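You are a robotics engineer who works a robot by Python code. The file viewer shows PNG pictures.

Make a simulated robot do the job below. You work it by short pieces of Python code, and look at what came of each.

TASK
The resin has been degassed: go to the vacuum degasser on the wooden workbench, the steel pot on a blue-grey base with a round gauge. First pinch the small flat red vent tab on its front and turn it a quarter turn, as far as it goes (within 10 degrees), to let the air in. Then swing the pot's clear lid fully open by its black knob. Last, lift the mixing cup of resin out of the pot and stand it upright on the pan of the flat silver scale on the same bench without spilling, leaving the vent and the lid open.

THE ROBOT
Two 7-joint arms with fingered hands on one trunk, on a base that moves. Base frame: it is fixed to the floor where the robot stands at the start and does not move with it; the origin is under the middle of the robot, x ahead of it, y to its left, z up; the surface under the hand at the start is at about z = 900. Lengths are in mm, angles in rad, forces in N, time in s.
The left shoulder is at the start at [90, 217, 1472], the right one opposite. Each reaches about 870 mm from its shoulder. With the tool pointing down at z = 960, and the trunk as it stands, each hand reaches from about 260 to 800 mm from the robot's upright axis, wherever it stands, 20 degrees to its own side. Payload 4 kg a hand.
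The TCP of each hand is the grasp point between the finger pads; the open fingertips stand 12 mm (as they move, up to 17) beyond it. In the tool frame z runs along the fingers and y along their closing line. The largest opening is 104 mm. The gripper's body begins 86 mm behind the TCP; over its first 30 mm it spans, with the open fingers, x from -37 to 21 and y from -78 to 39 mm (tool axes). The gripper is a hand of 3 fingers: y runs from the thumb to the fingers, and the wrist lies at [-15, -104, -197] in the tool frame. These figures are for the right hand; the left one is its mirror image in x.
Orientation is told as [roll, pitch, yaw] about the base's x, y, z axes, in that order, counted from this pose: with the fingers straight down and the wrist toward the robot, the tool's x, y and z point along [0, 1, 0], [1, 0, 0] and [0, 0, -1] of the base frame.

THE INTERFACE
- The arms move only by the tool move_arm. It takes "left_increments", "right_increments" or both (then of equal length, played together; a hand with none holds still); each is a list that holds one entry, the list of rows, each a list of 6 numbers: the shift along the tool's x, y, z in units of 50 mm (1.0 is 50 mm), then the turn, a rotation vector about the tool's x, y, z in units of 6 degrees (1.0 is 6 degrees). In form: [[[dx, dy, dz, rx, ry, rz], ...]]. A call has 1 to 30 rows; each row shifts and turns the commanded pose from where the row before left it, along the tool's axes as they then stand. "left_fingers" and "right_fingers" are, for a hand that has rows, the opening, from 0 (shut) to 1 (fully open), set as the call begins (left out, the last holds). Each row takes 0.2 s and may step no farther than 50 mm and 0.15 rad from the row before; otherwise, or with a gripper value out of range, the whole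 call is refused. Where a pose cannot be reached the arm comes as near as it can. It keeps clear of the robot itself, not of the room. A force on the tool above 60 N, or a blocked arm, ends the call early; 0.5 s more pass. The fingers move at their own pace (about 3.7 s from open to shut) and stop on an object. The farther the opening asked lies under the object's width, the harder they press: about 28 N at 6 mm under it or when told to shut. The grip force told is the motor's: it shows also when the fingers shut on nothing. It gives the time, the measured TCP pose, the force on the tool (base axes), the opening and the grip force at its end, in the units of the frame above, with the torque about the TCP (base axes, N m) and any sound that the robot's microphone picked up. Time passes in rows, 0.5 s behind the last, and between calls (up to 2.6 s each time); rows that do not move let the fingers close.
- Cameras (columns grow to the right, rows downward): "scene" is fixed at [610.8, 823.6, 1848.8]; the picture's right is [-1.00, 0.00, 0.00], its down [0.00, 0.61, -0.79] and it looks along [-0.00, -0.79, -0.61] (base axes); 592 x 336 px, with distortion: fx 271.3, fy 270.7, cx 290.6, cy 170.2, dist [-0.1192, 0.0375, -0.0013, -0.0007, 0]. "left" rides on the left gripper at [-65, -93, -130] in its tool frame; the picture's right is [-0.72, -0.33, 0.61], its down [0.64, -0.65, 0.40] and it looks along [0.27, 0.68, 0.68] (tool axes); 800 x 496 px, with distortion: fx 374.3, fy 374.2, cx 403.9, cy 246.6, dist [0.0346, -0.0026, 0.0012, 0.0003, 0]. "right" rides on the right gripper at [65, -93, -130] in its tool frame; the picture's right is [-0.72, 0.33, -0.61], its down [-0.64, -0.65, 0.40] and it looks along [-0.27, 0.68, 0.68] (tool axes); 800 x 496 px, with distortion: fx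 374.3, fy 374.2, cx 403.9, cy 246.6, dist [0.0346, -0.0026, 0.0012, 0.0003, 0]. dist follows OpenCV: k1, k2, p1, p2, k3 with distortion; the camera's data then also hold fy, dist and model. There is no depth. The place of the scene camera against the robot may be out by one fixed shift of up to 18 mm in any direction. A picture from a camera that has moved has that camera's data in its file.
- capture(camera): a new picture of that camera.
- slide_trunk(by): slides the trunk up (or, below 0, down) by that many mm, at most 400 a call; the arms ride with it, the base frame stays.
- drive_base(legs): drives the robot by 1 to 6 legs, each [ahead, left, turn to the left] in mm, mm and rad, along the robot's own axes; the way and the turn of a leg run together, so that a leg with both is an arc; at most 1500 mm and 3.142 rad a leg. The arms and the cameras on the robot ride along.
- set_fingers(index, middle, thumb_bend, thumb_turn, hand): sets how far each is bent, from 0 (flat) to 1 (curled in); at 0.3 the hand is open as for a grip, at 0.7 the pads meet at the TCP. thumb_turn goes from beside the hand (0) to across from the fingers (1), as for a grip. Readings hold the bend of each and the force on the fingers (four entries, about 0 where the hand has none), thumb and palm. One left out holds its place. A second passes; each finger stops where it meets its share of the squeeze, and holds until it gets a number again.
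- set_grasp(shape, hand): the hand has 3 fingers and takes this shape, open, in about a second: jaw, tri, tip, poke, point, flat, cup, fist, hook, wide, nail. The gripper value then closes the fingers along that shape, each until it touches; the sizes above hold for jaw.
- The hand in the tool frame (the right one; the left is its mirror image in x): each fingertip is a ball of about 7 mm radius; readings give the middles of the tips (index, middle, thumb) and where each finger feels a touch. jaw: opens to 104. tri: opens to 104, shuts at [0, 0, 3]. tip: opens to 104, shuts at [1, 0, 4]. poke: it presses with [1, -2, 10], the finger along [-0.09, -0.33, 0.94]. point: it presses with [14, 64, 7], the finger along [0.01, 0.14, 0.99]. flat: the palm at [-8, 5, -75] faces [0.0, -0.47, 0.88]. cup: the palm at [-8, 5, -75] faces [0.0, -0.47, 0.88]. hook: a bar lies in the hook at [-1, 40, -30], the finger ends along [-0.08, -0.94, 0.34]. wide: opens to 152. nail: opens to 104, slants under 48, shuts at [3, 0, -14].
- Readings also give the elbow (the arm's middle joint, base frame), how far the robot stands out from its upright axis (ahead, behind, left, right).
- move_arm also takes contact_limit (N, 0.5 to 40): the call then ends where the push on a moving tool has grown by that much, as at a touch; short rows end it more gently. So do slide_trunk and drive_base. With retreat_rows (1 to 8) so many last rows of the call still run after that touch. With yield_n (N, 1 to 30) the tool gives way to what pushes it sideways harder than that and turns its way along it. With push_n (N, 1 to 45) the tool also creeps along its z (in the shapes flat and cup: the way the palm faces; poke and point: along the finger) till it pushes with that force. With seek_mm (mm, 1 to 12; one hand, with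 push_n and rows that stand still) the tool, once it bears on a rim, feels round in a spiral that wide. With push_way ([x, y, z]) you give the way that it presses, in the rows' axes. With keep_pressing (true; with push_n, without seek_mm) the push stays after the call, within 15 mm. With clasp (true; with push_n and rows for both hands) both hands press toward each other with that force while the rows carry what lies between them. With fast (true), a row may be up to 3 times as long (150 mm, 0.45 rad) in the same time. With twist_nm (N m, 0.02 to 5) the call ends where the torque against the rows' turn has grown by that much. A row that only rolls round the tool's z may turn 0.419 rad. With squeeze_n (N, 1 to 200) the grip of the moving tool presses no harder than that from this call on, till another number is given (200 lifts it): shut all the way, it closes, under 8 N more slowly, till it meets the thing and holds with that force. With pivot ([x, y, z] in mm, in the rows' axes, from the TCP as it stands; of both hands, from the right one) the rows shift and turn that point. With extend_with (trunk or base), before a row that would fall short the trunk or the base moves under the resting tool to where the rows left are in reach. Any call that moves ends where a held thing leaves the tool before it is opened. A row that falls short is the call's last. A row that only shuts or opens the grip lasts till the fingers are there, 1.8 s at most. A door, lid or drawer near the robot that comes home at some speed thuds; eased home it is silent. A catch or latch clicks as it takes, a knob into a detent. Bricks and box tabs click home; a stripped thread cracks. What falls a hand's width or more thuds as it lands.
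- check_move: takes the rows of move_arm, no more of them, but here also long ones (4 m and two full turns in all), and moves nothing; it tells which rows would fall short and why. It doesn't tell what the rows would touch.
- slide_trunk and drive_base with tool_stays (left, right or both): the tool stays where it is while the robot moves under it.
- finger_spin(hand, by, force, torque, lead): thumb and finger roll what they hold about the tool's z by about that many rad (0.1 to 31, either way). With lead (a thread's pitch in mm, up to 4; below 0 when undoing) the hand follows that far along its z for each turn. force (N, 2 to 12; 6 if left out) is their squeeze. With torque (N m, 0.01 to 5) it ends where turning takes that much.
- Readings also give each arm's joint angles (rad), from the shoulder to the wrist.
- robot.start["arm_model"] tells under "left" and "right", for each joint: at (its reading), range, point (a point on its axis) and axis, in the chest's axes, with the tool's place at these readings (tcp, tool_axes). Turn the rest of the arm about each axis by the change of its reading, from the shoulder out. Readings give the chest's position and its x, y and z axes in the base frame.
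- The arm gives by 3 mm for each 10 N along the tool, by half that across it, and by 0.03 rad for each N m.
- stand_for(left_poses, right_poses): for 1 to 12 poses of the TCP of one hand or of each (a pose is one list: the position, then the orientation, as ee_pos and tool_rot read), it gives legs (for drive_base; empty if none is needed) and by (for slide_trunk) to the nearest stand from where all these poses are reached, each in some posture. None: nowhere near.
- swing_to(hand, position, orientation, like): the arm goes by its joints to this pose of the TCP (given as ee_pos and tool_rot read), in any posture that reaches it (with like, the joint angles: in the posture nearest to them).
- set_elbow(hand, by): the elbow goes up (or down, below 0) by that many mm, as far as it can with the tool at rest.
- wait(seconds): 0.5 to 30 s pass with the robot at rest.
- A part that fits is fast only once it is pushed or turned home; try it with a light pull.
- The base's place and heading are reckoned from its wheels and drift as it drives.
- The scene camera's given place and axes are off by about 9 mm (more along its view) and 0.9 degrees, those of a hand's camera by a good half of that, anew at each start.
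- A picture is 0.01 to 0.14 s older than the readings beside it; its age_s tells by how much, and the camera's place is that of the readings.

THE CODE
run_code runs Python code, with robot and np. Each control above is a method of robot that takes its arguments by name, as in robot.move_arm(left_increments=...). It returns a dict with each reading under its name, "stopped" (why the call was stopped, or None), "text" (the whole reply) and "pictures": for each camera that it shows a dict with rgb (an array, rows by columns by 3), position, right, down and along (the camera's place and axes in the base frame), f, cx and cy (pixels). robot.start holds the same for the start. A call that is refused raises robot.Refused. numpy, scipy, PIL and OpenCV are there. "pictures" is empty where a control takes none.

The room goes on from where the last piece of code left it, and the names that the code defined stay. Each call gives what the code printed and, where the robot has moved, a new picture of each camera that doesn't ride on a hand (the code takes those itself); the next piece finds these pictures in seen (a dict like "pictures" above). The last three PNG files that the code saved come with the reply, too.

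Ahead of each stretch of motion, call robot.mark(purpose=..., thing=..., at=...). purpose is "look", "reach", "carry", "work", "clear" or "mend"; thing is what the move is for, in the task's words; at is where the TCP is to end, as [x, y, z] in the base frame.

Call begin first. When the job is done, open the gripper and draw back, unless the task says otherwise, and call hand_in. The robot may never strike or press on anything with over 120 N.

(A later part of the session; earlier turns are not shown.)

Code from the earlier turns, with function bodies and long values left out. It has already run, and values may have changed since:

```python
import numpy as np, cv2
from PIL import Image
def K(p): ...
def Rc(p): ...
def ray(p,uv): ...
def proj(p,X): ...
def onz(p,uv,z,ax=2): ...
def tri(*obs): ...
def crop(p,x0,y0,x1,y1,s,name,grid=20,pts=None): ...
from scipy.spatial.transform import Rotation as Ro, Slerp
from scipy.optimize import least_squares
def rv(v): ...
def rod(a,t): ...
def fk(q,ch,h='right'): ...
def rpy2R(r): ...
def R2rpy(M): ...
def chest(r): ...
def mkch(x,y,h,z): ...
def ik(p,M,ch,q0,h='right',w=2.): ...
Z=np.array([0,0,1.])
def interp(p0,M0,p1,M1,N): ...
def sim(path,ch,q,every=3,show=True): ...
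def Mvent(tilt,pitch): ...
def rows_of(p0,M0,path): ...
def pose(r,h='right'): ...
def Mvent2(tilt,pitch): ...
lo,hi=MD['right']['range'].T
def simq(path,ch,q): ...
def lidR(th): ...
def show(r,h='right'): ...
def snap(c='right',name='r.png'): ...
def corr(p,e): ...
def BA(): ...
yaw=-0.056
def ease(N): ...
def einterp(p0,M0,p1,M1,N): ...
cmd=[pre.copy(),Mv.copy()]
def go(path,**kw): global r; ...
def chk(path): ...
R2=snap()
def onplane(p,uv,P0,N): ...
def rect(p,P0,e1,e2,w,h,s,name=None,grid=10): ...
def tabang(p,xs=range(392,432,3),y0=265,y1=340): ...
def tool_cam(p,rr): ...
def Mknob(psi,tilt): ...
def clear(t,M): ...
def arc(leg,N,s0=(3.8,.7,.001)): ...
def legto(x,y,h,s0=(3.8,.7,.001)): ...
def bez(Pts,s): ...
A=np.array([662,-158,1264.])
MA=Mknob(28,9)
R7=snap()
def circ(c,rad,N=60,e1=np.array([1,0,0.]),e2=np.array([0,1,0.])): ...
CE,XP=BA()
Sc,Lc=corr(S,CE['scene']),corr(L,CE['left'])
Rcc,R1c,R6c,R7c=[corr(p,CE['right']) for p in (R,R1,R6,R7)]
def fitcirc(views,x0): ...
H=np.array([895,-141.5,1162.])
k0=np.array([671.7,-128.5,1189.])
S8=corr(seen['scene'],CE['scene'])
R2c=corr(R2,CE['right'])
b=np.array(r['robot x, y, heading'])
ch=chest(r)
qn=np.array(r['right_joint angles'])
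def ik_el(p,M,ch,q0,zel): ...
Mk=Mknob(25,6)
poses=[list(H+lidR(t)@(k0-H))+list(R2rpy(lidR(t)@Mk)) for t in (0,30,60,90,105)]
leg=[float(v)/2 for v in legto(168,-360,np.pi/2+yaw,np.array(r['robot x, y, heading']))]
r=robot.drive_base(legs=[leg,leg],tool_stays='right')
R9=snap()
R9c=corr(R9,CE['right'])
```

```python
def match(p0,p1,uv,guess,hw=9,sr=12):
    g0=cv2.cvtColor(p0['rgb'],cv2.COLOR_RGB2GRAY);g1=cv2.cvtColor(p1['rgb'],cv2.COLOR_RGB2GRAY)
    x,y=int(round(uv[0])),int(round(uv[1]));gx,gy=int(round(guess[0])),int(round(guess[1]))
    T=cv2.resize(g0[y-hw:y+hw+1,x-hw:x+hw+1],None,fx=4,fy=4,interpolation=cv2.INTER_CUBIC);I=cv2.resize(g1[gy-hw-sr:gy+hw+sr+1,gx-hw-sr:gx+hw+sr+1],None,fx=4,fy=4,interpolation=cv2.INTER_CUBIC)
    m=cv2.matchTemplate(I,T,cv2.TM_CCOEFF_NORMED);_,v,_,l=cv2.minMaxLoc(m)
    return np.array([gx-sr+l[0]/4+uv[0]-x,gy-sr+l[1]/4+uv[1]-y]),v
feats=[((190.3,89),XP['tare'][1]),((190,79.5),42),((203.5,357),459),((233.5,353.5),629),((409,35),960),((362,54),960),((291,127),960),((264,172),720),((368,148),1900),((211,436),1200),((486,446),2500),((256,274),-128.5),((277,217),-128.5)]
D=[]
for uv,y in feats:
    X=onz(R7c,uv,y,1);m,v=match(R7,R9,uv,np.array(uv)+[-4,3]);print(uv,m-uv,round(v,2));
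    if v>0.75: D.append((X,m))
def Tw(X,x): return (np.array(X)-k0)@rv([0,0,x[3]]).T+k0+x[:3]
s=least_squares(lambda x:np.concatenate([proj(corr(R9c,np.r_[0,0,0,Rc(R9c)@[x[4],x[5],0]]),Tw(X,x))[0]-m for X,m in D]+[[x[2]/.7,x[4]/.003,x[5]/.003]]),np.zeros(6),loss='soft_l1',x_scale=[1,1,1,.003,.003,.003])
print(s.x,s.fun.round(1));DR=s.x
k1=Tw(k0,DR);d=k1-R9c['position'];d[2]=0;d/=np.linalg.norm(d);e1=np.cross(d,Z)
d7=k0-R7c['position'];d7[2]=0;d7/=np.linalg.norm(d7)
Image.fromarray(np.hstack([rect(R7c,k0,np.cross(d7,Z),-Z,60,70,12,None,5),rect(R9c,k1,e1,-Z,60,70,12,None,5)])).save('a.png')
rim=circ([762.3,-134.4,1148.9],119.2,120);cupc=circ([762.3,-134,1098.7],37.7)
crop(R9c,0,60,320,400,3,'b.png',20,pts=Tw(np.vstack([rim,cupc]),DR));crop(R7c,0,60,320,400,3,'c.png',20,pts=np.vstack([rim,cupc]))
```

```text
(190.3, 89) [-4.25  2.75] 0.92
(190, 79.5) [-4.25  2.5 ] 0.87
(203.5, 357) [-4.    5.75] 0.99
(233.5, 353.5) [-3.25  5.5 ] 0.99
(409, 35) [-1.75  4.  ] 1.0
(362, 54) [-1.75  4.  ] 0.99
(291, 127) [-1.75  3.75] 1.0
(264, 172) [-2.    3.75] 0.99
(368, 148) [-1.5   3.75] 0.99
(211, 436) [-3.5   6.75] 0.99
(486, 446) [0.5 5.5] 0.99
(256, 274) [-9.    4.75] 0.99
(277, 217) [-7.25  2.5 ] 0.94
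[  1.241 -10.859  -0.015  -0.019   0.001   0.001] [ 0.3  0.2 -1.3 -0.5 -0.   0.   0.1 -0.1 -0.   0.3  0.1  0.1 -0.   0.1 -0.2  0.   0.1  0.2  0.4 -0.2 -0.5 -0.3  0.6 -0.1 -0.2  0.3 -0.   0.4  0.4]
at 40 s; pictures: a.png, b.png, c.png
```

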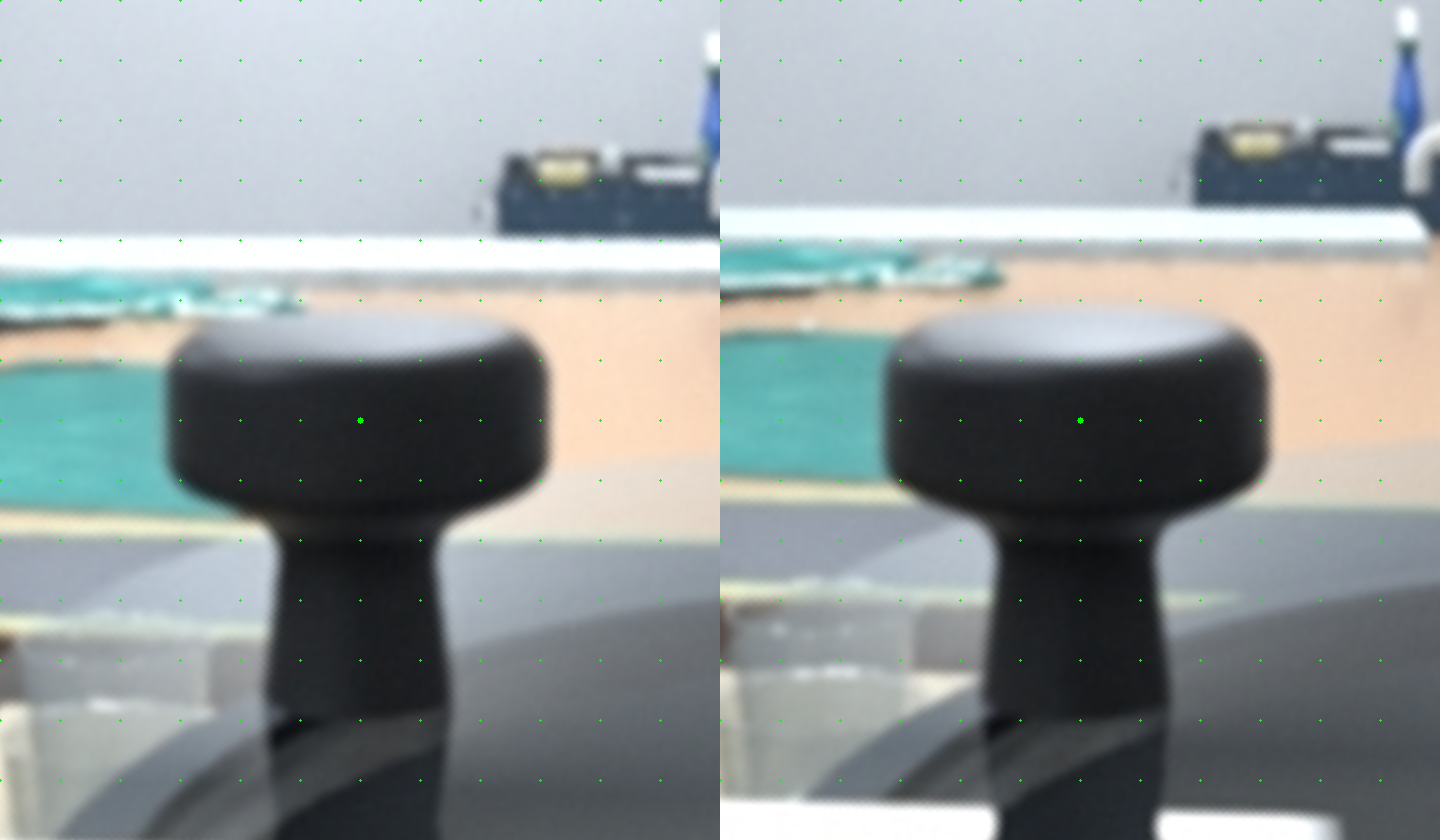

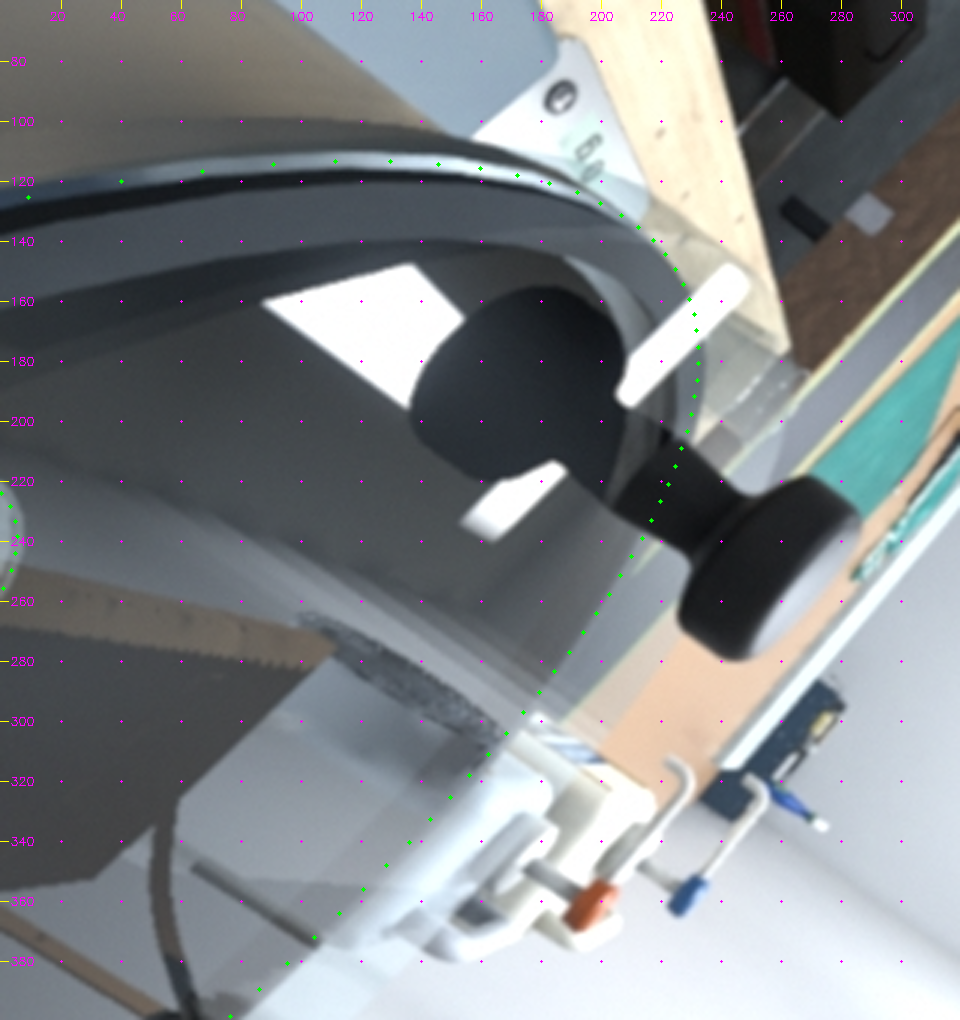

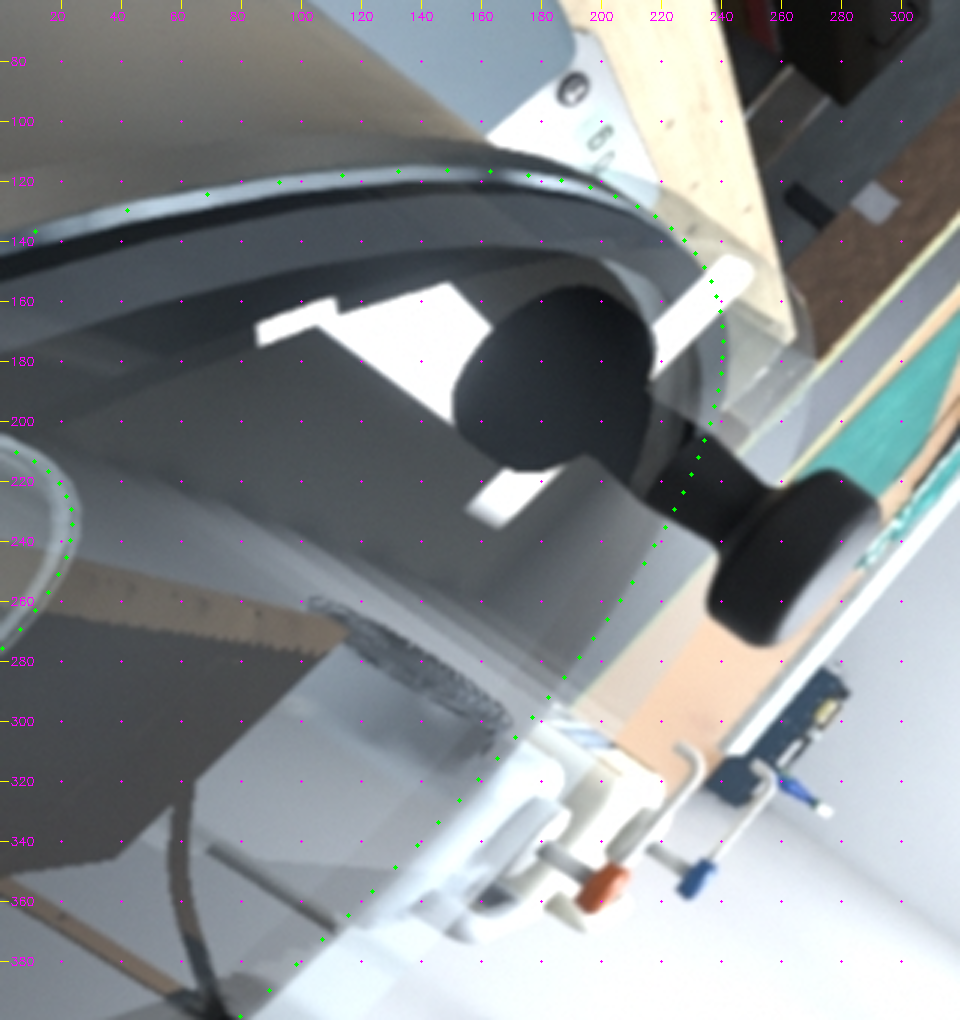

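```python
k_old=k0.copy();H_old=H.copy()
def W(X): return (np.array(X,float)-k_old)@rv([0,0,DR[3]]).T+k_old+[DR[0],DR[1],0]
def Winv(X): return (np.array(X,float)-k_old-[DR[0],DR[1],0])@rv([0,0,DR[3]])+k_old
def Wcam(p):
    q=corr(p,CE['scene']);q['position']=W(q['position'])
    for k in('right','down','along'): q[k]=rv([0,0,DR[3]])@q[k]
    return q
yaw=-0.057+DR[3]
n=np.array([np.cos(yaw),np.sin(yaw),0]);u=np.array([-np.sin(yaw),np.cos(yaw),0])
H=W(H_old);kn=W([671.5,-128.5,1187.3]);cupC=W([762.2,-133.9,1099]);pc=cupC[:2]
cab=W([608,-596,1300]);print(H,kn,cupC,cab)
cmd[:]=list(pose(r));ch=chest(r);qn=np.array(r['right_joint angles'])
Mk=Mknob(27,6);gk=kn-3.0*Mk[:,2]
print('cam',gk+Mk@[65,-93,-130],np.linalg.norm((gk+Mk@[65,-93,-130])[:2]-pc))
def lidpose(t): return H+lidR(t)@(gk-H),lidR(t)@Mk
path=interp(*cmd,gk,Mk,4)+[lidpose(t) for t in range(5,121,5)]
chk(path)
sim(path,ch,qn,2)
```

```text
[ 895.962 -156.489 1162.   ] [ 672.741 -139.355 1187.3  ] [ 763.326 -146.433 1099.   ] [ 600.6 -605.6 1300. ]
cam [ 682.589 -307.215 1139.456] 179.9148181927402
right hand would fall short: row 27, 28 (row 27: the arm is stretched; short by 7.0 mm and 0.035 rad; no clear posture reaches the last pose from here; it does with the base -71.0 mm ahead and -71.0 to the left; it does with the tool turned by [0.157, -0.14, -0.471] rad about the base axes; with extend_with the robot looks for a place from which the rows are in reach)
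right fingertips at the last pose, as now bent (base frame): [[1033.0, -156.0, 1363.0], [1048.0, -155.0, 1354.0], [1019.0, -176.0, 1324.0]]
1 [ 666. -153. 1226.] [-0.74 -0.01  1.04  2.28 -1.18  1.18  0.41] e0.0 el [ 378. -523. 1200.] wr [ 653. -372. 1271.]
3 [ 671. -142. 1188.] [-0.67 -0.05  1.01  2.17 -1.22  1.21  0.29] e0.0 el [ 371. -499. 1183.] wr [ 658. -362. 1226.]
5 [ 679. -142. 1226.] [-0.64  0.01  1.1   2.21 -1.17  1.23  0.57] e0.0 el [ 393. -499. 1182.] wr [ 672. -363. 1264.]
7 [ 693. -144. 1263.] [-0.59  0.09  1.2   2.21 -1.13  1.26  0.86] e0.0 el [ 423. -491. 1178.] wr [ 693. -364. 1298.]
9 [ 714. -145. 1297.] [-0.54  0.2   1.28  2.17 -1.1   1.27  1.12] e0.0 el [ 459. -482. 1179.] wr [ 719. -366. 1328.]
11 [ 740. -147. 1326.] [-0.5   0.31  1.34  2.08 -1.06  1.28  1.34] e0.0 el [ 497. -474. 1187.] wr [ 751. -369. 1354.]
13 [ 771. -149. 1351.] [-0.48  0.43  1.38  1.97 -1.03  1.28  1.53] e0.0 el [ 532. -467. 1200.] wr [ 786. -371. 1373.]
15 [ 806. -152. 1370.] [-0.46  0.54  1.4   1.82 -0.99  1.28  1.68] e0.0 el [ 564. -460. 1217.] wr [ 824. -374. 1386.]
17 [ 843. -155. 1382.] [-0.45  0.65  1.4   1.65 -0.95  1.29  1.79] e0.0 el [ 593. -453. 1236.] wr [ 863. -377. 1392.]
19 [ 882. -158. 1388.] [-0.44  0.76  1.39  1.45 -0.91  1.3   1.88] e0.0 el [ 618. -445. 1258.] wr [ 904. -380. 1392.]
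21 [ 921. -161. 1387.] [-0.43  0.87  1.35  1.22 -0.86  1.32  1.94] e0.0 el [ 642. -435. 1283.] wr [ 943. -383. 1384.]
23 [ 960. -164. 1379.] [-0.41  1.    1.3   0.94 -0.79  1.37  1.97] e0.0 el [ 666. -419. 1312.] wr [ 980. -386. 1369.]
25 [ 997. -167. 1365.] [-0.32  1.18  1.19  0.52 -0.72  1.48  1.96] e0.1 el [ 693. -384. 1357.] wr [1015. -389. 1349.]
27 [1030. -169. 1344.] [-0.19  1.29  1.17  0.19 -0.8   1.53  1.99] e17.1 el [ 706. -352. 1386.] wr [1020. -390. 1327.]
at 40 s; pictures: scene
```

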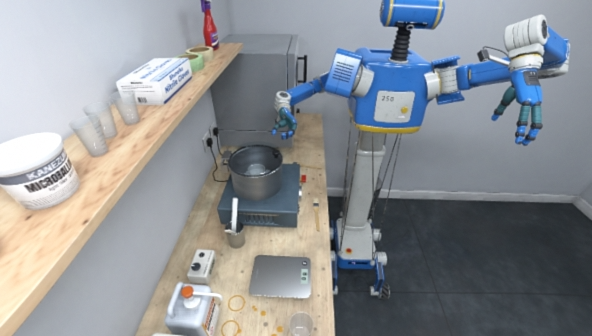

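```python
robot.mark(purpose='reach',thing="lid's black knob",at=gk.tolist())
sl=Slerp([0,1],Ro.from_matrix([cmd[1],Mk]))
path=[(bez([cmd[0],gk+[0,0,40],gk],s),sl(min(s,1)).as_matrix()) for s in ease(9)]
go(path,right_fingers=0.56)
R10=snap();R10c=corr(R10,CE['right'])
pp,MM=pose(r);tp=pp+np.array(r['right_fingertips'])@MM.T;print(tp,kn)
crop(R10c,320,220,500,420,5,'a.png',10,pts=np.vstack([tp,circ([kn[0],kn[1],1193],16,30)]))
```

```text
stopped None t 41.8
  ee_pos [670.6, -141.1, 1188.0]
  tool_rot [-1.477, 0.046, 2.595]
  contact_force [1.0, 0.2, 0.2]
  torque [0.01, -0.01, -0.01]
  finger_gap 56.4
  gripper_force 0.1
  bend [0.48, 0.48, 0.5, 1.0]
  finger forces [0.0, 0.0, 0.0, 0.0, 0.1, 0.0]
  fingertips [[5.9, 36.1, 4.1], [-10.3, 35.7, 4.3], [-1.4, -35.7, 3.3]]
  joint angles [-0.972, 0.204, 0.724, 2.171, -0.894, 0.859, 0.061]
  elbow [419.7, -578.2, 1259.5]
 base [166.2, -364.9, 1.505] chest [165.9, -360.1, 1444.5]
  ["right joints allow a turn about the tool's z of: [1.396, -1.047]"] []
 err [-0.6  0.8  0.4] [ 0.   0.1 -0.1]
[[ 641.873 -119.49  1180.089]
 [ 642.473 -117.847 1196.2  ]
 [ 702.8   -156.692 1190.725]] [ 672.741 -139.355 1187.3  ]
at 42 s; pictures: scene, r.png, a.png
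```

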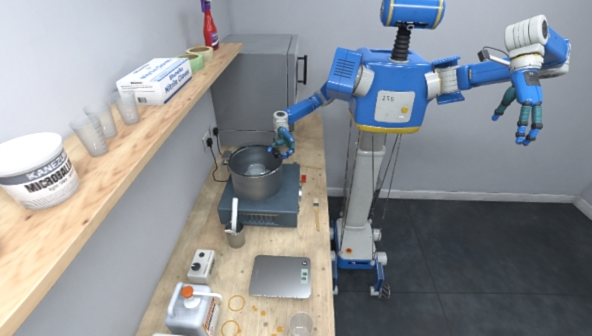

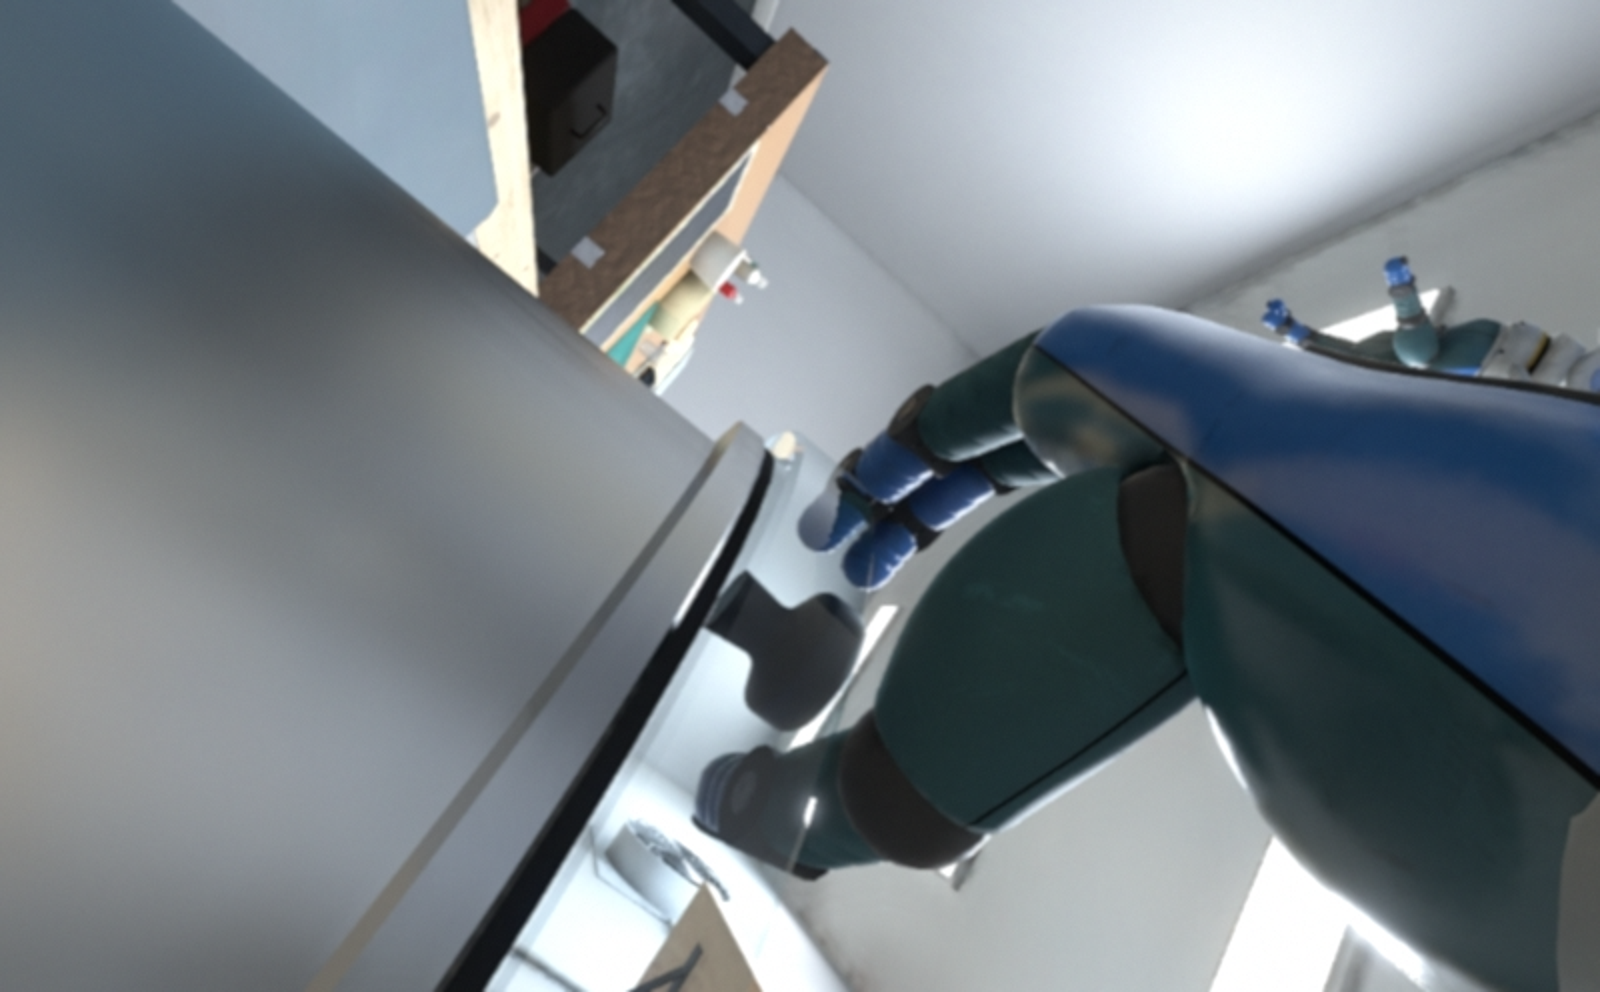

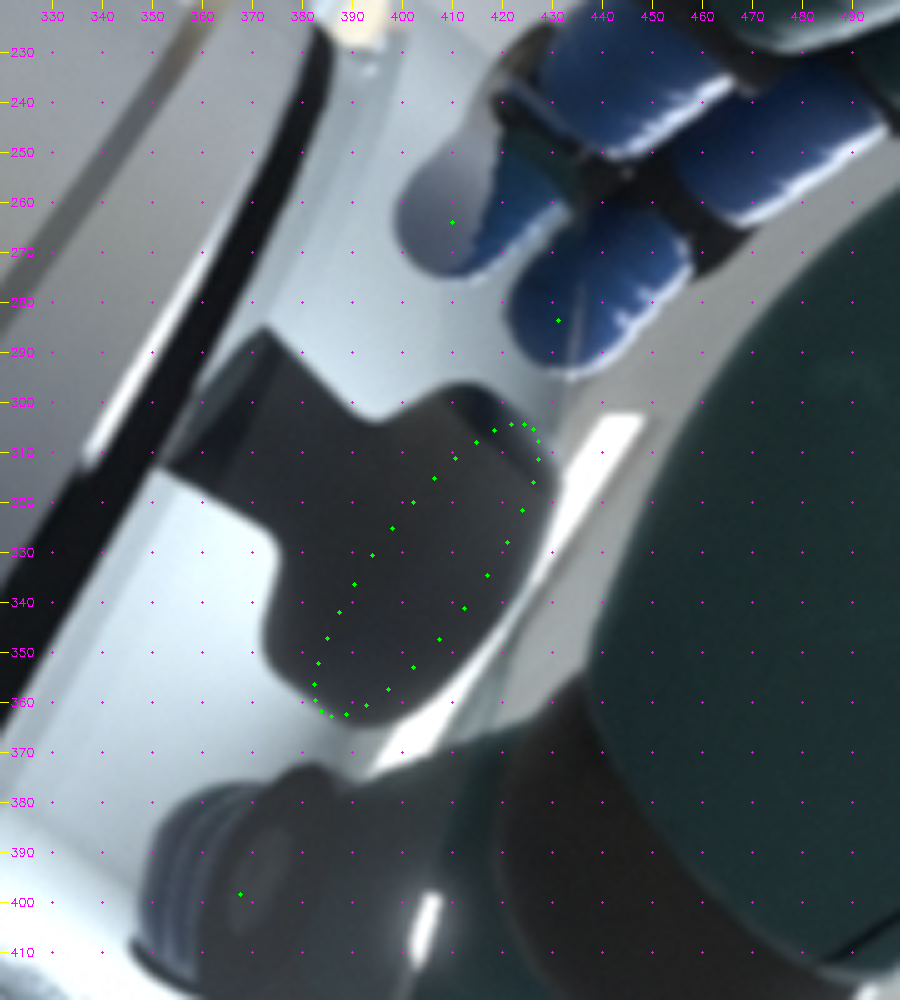

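```python
go([tuple(cmd)],right_fingers=0.0,squeeze_n=22)
R11=snap();R11c=corr(R11,CE['right']);r11=r
pp,MM=pose(r);tp=pp+np.array(r['right_fingertips'])@MM.T;print(tp,kn)
crop(R11c,320,220,500,420,5,'a.png',10,pts=np.vstack([tp,circ([kn[0],kn[1],1193],16,30)]))
def ik0(p,M,ch,q0):
    def f(q):
        t,Q,_=fk(q,ch);return np.r_[t-p,200*Ro.from_matrix(Q@M.T).as_rotvec(),2*(q-q0)]
    s=least_squares(f,np.clip(q0,lo+1e-3,hi-1e-3),bounds=(lo,hi));return s.x,np.linalg.norm(s.fun[:6])
q=np.array(r['right_joint angles'])
for t in range(0,111,5):
    q,e=ik0(*lidpose(t),ch,q);el=fk(q,ch)[2][3]
    if t%10==0: print(t,q.round(2),el.round(),'to cabinet',np.hypot(max(0,(cab-el)@n),max(0,(el-cab)@u)).round())
```

```text
stopped None t 44.8
  ee_pos [671.5, -141.6, 1188.1]
  tool_rot [-1.476, 0.05, 2.594]
  contact_force [1.4, -0.3, 0.4]
  torque [-0.08, -0.06, 0.0]
  finger_gap 19.7
  gripper_force 22.1
  bend [0.66, 0.63, 0.58, 1.0]
  finger forces [10.3, 6.5, 0.1, 0.0, 20.2, 0.0]
  fingertips [[6.0, 12.2, 4.7], [-12.3, 15.7, 4.4], [-0.8, -21.3, 3.9]]
  joint angles [-0.974, 0.206, 0.724, 2.173, -0.897, 0.855, 0.063]
  elbow [420.4, -578.9, 1262.7]
 base [166.2, -364.9, 1.505] chest [166.6, -359.4, 1445.3]
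  ["right joints allow a turn about the tool's z of: [1.396, -1.047]"] [('right_touch', [[3.3, 10.2, 2.7], [-10.3, 11.3, 2.2], [-0.2, -18.4, 3.2]])]
 err [0.3 0.3 0.5] [-0.1 -0.1 -0.2]
[[ 663.511 -131.913 1181.08 ]
 [ 660.494 -128.395 1199.129]
 [ 691.705 -149.285 1189.591]] [ 672.741 -139.355 1187.3  ]
0 [-0.96  0.21  0.72  2.16 -0.9   0.86  0.06] [ 423. -579. 1259.] to cabinet 179.0
10 [-1.01  0.29  0.79  2.2  -0.79  0.83  0.27] [ 445. -590. 1280.] to cabinet 156.0
20 [-1.04  0.38  0.87  2.2  -0.66  0.82  0.46] [ 470. -596. 1300.] to cabinet 131.0
30 [-1.06  0.48  0.95  2.15 -0.53  0.82  0.63] [ 496. -597. 1319.] to cabinet 105.0
40 [-1.07  0.57  1.01  2.07 -0.41  0.83  0.79] [ 522. -594. 1337.] to cabinet 79.0
50 [-1.08  0.66  1.06  1.95 -0.3   0.86  0.94] [ 548. -587. 1353.] to cabinet 56.0
60 [-1.07  0.76  1.08  1.81 -0.21  0.9   1.08] [ 573. -575. 1368.] to cabinet 41.0
70 [-1.06  0.86  1.08  1.64 -0.13  0.96  1.21] [ 598. -559. 1380.] to cabinet 47.0
80 [-1.02  0.96  1.04  1.44 -0.06  1.03  1.33] [ 623. -537. 1389.] to cabinet 70.0
90 [-0.96  1.07  0.98  1.21  0.    1.12  1.47] [ 647. -509. 1395.] to cabinet 100.0
100 [-0.83  1.18  0.86  0.93  0.04  1.23  1.61] [ 671. -470. 1395.] to cabinet 141.0
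110 [-0.55  1.29  0.67  0.5   0.01  1.42  1.78] [ 696. -404. 1390.] to cabinet 208.0
at 45 s; pictures: scene, r.png, a.png
```

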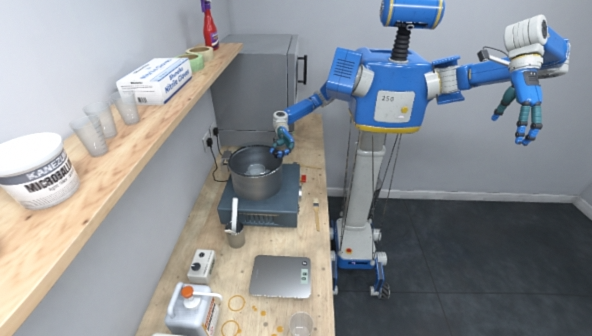

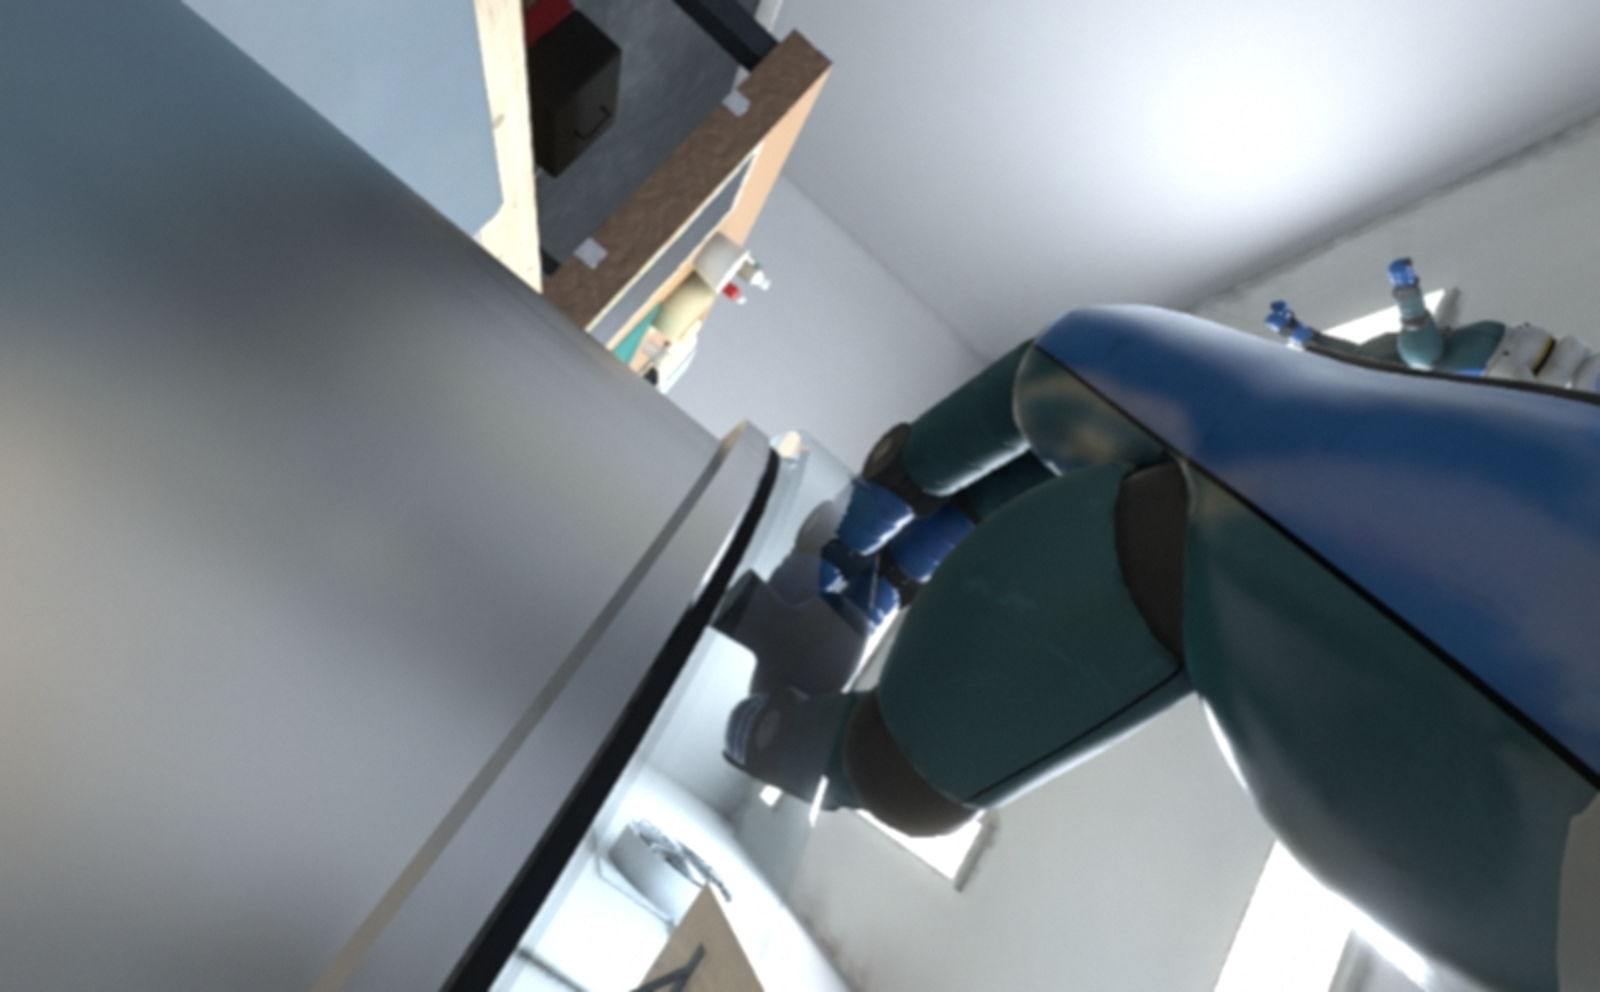

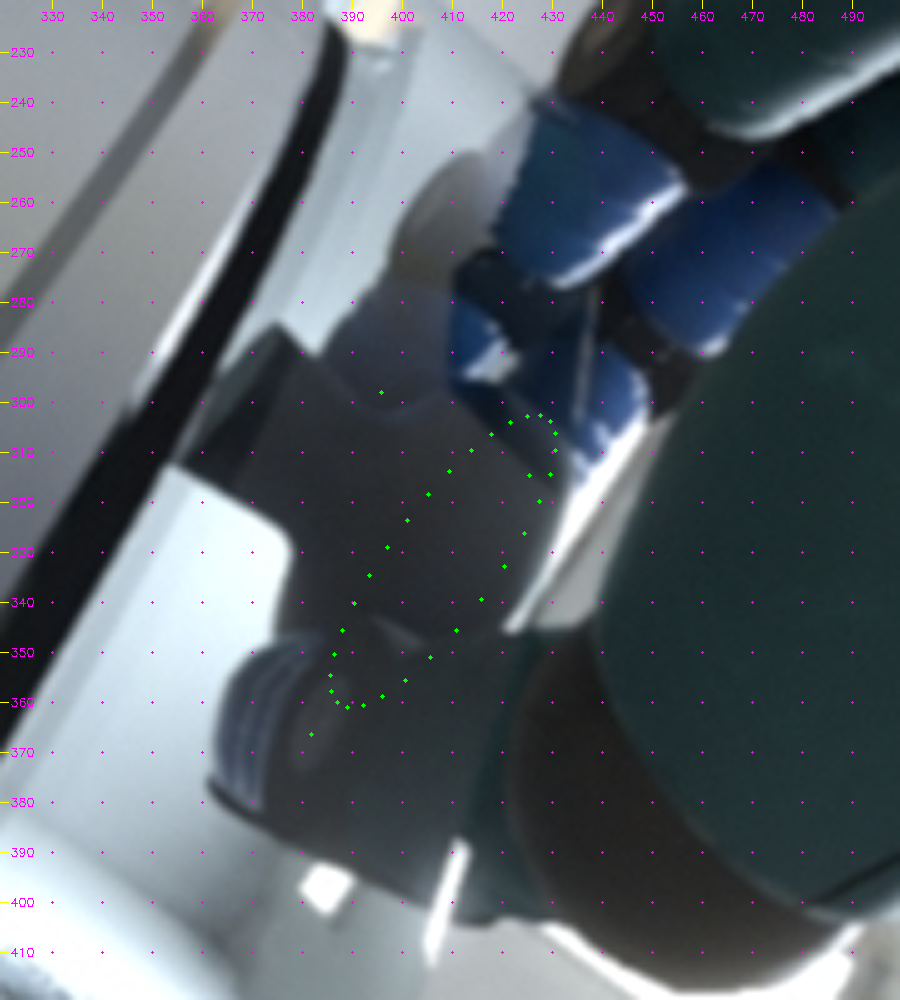

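```python
ch=chest(r);qn=np.array(r['right_joint angles']);z0=fk(qn,ch)[2][3][2]
def cabd(el): return np.hypot(max(0,(cab-el)@n),max(0,(el-cab)@u)).round()
for by in (-40,-60,-80):
    q=qn
    for s in (.33,.66,1): q=ik_el(gk,Mk,ch,q,z0+by*s)
    print('by',by)
    for t in range(0,111,5):
        q,e=ik0(*lidpose(t),ch,q);el=fk(q,ch)[2][3]
        if t in(0,30,50,60,70,90,105): print('  ',t,q.round(2),el.round(),cabd(el))
print('bottle',tri((R6c,(283,203)),(R1c,(370,250)),(Rcc,(325,358))),tri((R6c,(190,218)),(R1c,(315,195)),(Rcc,(362,350))))
```

```text
by -40
   0 [-0.84  0.08  0.84  2.17 -1.07  1.01  0.19] [ 396. -547. 1221.] 213.0
   30 [-0.92  0.37  1.03  2.16 -0.75  0.92  0.82] [ 481. -574. 1271.] 124.0
   50 [-0.93  0.58  1.13  1.96 -0.53  0.93  1.14] [ 541. -569. 1307.] 70.0
   60 [-0.93  0.69  1.15  1.82 -0.44  0.95  1.27] [ 569. -559. 1323.] 56.0
   70 [-0.91  0.79  1.15  1.65 -0.36  0.99  1.39] [ 595. -545. 1337.] 61.0
   90 [-0.83  1.    1.07  1.22 -0.24  1.13  1.61] [ 644. -500. 1360.] 108.0
   105 [-0.64  1.17  0.92  0.77 -0.19  1.31  1.78] [ 681. -440. 1372.] 171.0
by -60
   0 [-0.76  0.01  0.92  2.17 -1.15  1.11  0.24] [ 382. -525. 1201.] 233.0
   30 [-0.82  0.31  1.09  2.17 -0.86  1.    0.92] [ 473. -555. 1244.] 137.0
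   50 [-0.84  0.54  1.17  1.97 -0.66  0.99  1.24] [ 537. -553. 1280.] 82.0
   60 [-0.83  0.65  1.19  1.82 -0.57  1.    1.37] [ 566. -545. 1297.] 70.0
   70 [-0.82  0.75  1.19  1.65 -0.5   1.03  1.49] [ 593. -532. 1313.] 74.0
   90 [-0.74  0.96  1.13  1.23 -0.38  1.15  1.69] [ 643. -491. 1341.] 118.0
   105 [-0.58  1.14  1.    0.78 -0.33  1.32  1.83] [ 680. -435. 1360.] 176.0
by -80
   0 [-0.66 -0.06  1.02  2.18 -1.23  1.22  0.29] [ 369. -496. 1181.] 256.0
   30 [-0.71  0.26  1.16  2.17 -0.96  1.11  1.01] [ 466. -528. 1215.] 155.0
   50 [-0.73  0.5   1.23  1.97 -0.79  1.07  1.35] [ 534. -530. 1251.] 100.0
   60 [-0.72  0.61  1.25  1.82 -0.71  1.07  1.48] [ 565. -524. 1269.] 89.0
   70 [-0.71  0.71  1.25  1.65 -0.64  1.09  1.59] [ 592. -514. 1287.] 92.0
   90 [-0.65  0.92  1.2   1.23 -0.53  1.19  1.78] [ 642. -477. 1320.] 131.0
   105 [-0.51  1.11  1.09  0.78 -0.48  1.34  1.89] [ 679. -427. 1348.] 184.0
bottle (array([ 791.8, -446.9,  895.1]), [2.8, 1.6, 2.2]) (array([ 808.5, -465.4, 1006.8]), [7.8, 6.2, 14.0])
at 45 s; pictures: none, as the robot has not moved
```

```python
robot.mark(purpose='work',thing="pot's clear lid, by its black knob",at=lidpose(100)[0].tolist())
r=robot.set_elbow(hand='right',by=-75);show(r)
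if r['stopped'] is None and np.linalg.norm(r['right_contact_force'])<8:
    go([lidpose(t) for t in (0.7,2,4,7,10.5,14.5,19,23.5,28,32,35)])
    R12=snap();r12=r
    F=np.array(r['right_contact_force']);print('F radial, along hinge, normal',F@(lidR(35)@-n),F@u,F@(lidR(35)@Z))
```

```text
stopped None t 46.0
  ee_pos [671.4, -141.5, 1188.0]
  tool_rot [-1.474, 0.05, 2.594]
  contact_force [2.5, -0.5, 0.4]
  torque [-0.09, -0.07, -0.07]
  finger_gap 19.2
  gripper_force 22.2
  bend [0.67, 0.64, 0.58, 1.0]
  finger forces [10.4, 6.7, 0.0, 0.0, 20.7, 0.0]
  fingertips [[6.0, 12.2, 4.7], [-12.3, 15.7, 4.4], [-1.3, -22.3, 2.8]]
  joint angles [-0.679, -0.058, 1.012, 2.19, -1.215, 1.206, 0.297]
  elbow [371.1, -502.8, 1183.5]
 base [166.2, -364.9, 1.505] chest [166.8, -359.3, 1443.7]
  [] [('right_touch', [[3.4, 8.7, 3.6], [-10.3, 10.6, 2.0], [0.4, -18.2, 3.0]])]
stopped None t 48.7
  ee_pos [728.1, -145.2, 1313.2]
  tool_rot [-1.178, -0.489, 2.53]
  contact_force [0.4, -1.6, -6.3]
  torque [-0.09, -0.07, 0.01]
  finger_gap 18.9
  gripper_force 22.1
  bend [0.66, 0.64, 0.58, 1.0]
  finger forces [11.4, 6.1, 0.0, 0.1, 21.7, 0.0]
  fingertips [[6.0, 12.2, 4.7], [-11.8, 15.1, 4.0], [0.0, -23.2, 3.0]]
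  joint angles [-0.761, 0.337, 1.171, 2.14, -0.876, 1.058, 1.082]
  elbow [485.0, -540.2, 1234.1]
 base [166.2, -364.9, 1.505] chest [167.4, -360.8, 1443.9]
  ["right joints allow a turn about the tool's z of: [1.571, -2.094]"] [('right_touch', [[3.2, 8.7, 2.9], [-10.4, 11.1, 1.8], [0.0, -17.9, 3.2]])]
 err [1.7 0.9 1.1] [-0.1 -0.1  0.1]
F radial, along hinge, normal -4.039129823030379 -1.5652660686765707 -4.8626507593036505
at 49 s; pictures: scene, r.png
```

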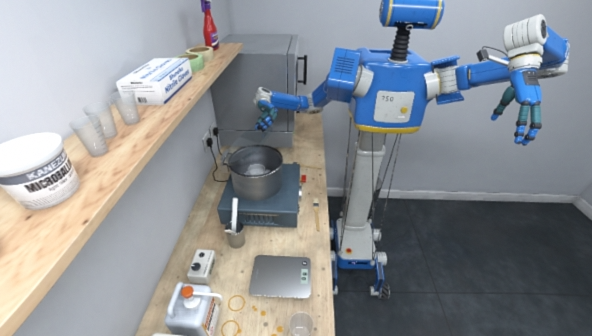

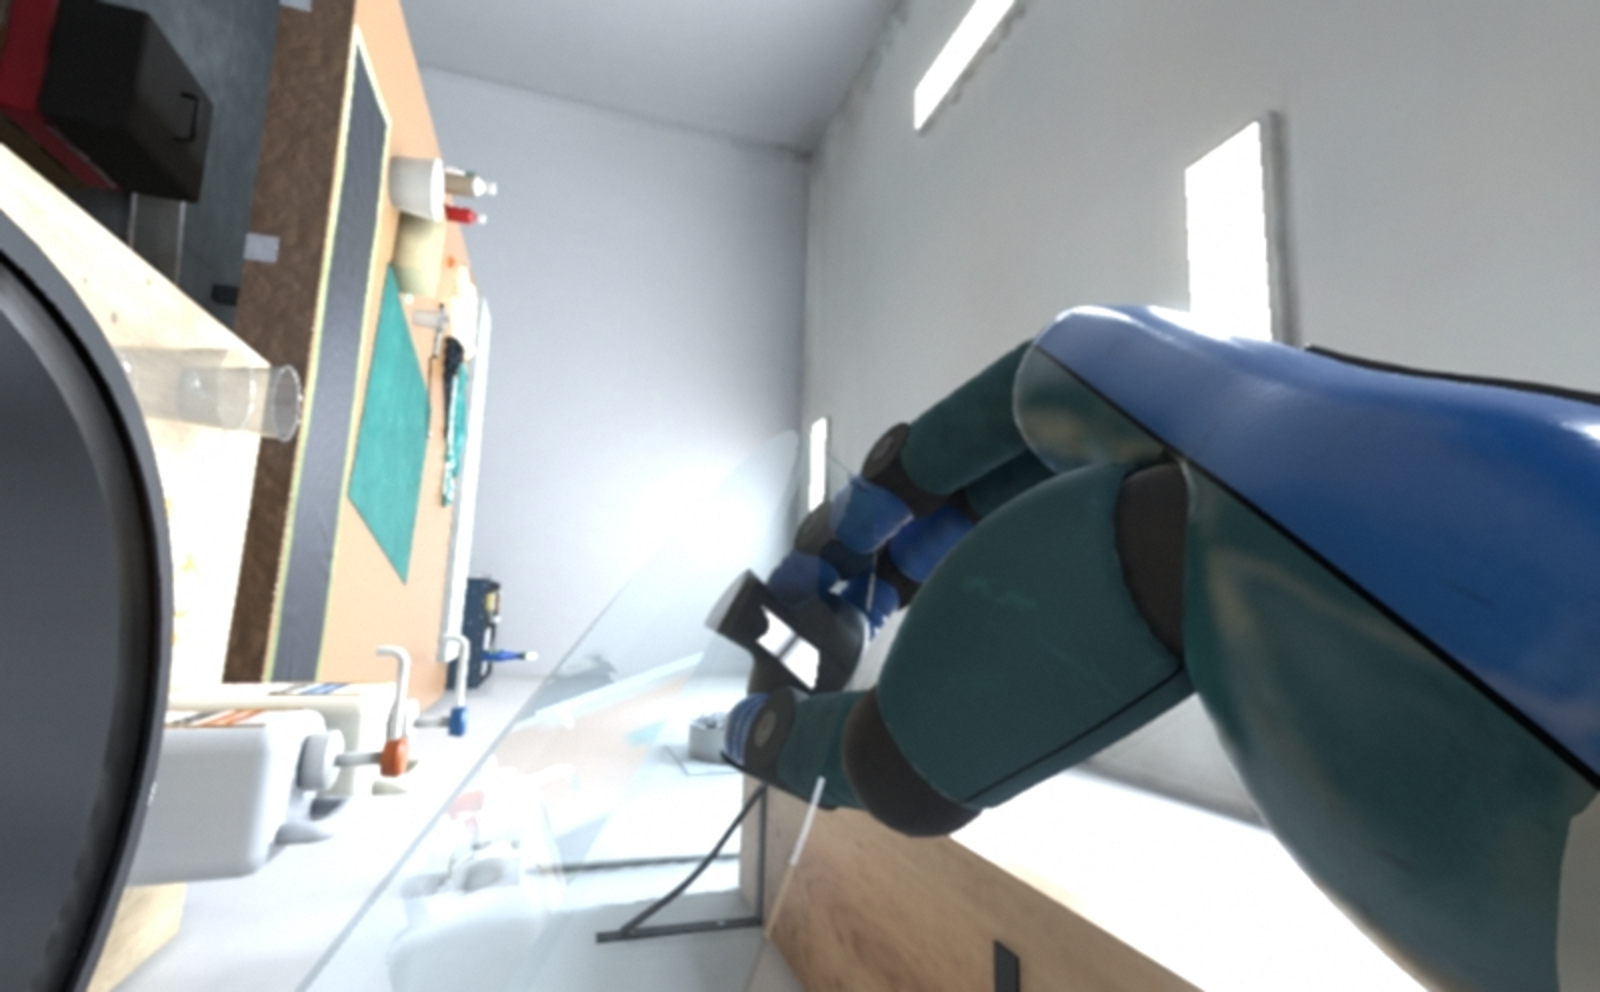

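```python
R12c=corr(R12,CE['right'])
def f(x):
    res=[]
    for p,uvs,old in ((R12c,[(475,418),(625,495)],0),(Lc,[(394,0),(270,138)],1),(Rcc,[(364,0),(511,167)],1),(Sc,[(210,86),(13,335)],1)):
        for uv in uvs:
            X=onz(p,uv,x[1]);X=W(X) if old else X;res.append((X-H)@n-x[0])
    return res
s=least_squares(f,[0,1500]);print('shelf edge from hinge, z',s.x,s.fun)
if s.x[1]>1485:
    H=H+[0,0,-2.]
    go([lidpose(t) for t in (37,40.5,45,49.5,54,58.5,63,67.5,72,76.5,80.5,84,86)])
    R13=snap()
    F=np.array(r['right_contact_force']);print('F radial, along hinge, normal',F@(lidR(86)@-n),F@u,F@(lidR(86)@Z))
```

```text
shelf edge from hinge, z [ -35.657 1519.091] [ 4.429 -5.753 -1.925 -1.675  1.448  2.245 -2.245  3.476]
stopped None t 51.8
  ee_pos [908.1, -159.9, 1388.6]
  tool_rot [-0.161, -1.084, 1.746]
  contact_force [-0.6, -0.6, 1.7]
  torque [-0.07, -0.11, 0.07]
  finger_gap 18.9
  gripper_force 22.2
  bend [0.66, 0.64, 0.58, 1.0]
  finger forces [10.3, 7.9, 0.1, 0.0, 19.7, 0.1]
  fingertips [[6.0, 12.2, 4.7], [-12.3, 15.8, 3.8], [-0.8, -21.6, 3.1]]
  joint angles [-0.714, 0.901, 1.192, 1.318, -0.483, 1.154, 1.703]
  elbow [632.6, -494.2, 1324.1]
 base [166.2, -364.9, 1.505] chest [167.4, -360.9, 1444.1]
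  ["right joints allow a turn about the tool's z of: [0.873, -5.236]"] [('right_touch', [[3.1, 8.7, 3.2], [-10.0, 12.6, 2.3], [0.1, -18.8, 3.3]])]
 err [ 0.6 -0.1  2. ] [-0.2 -0.3  0.2]
F radial, along hinge, normal 1.7344361747762236 -0.6435525878597712 -0.4330949344965994
at 52 s; pictures: scene, r.png
```

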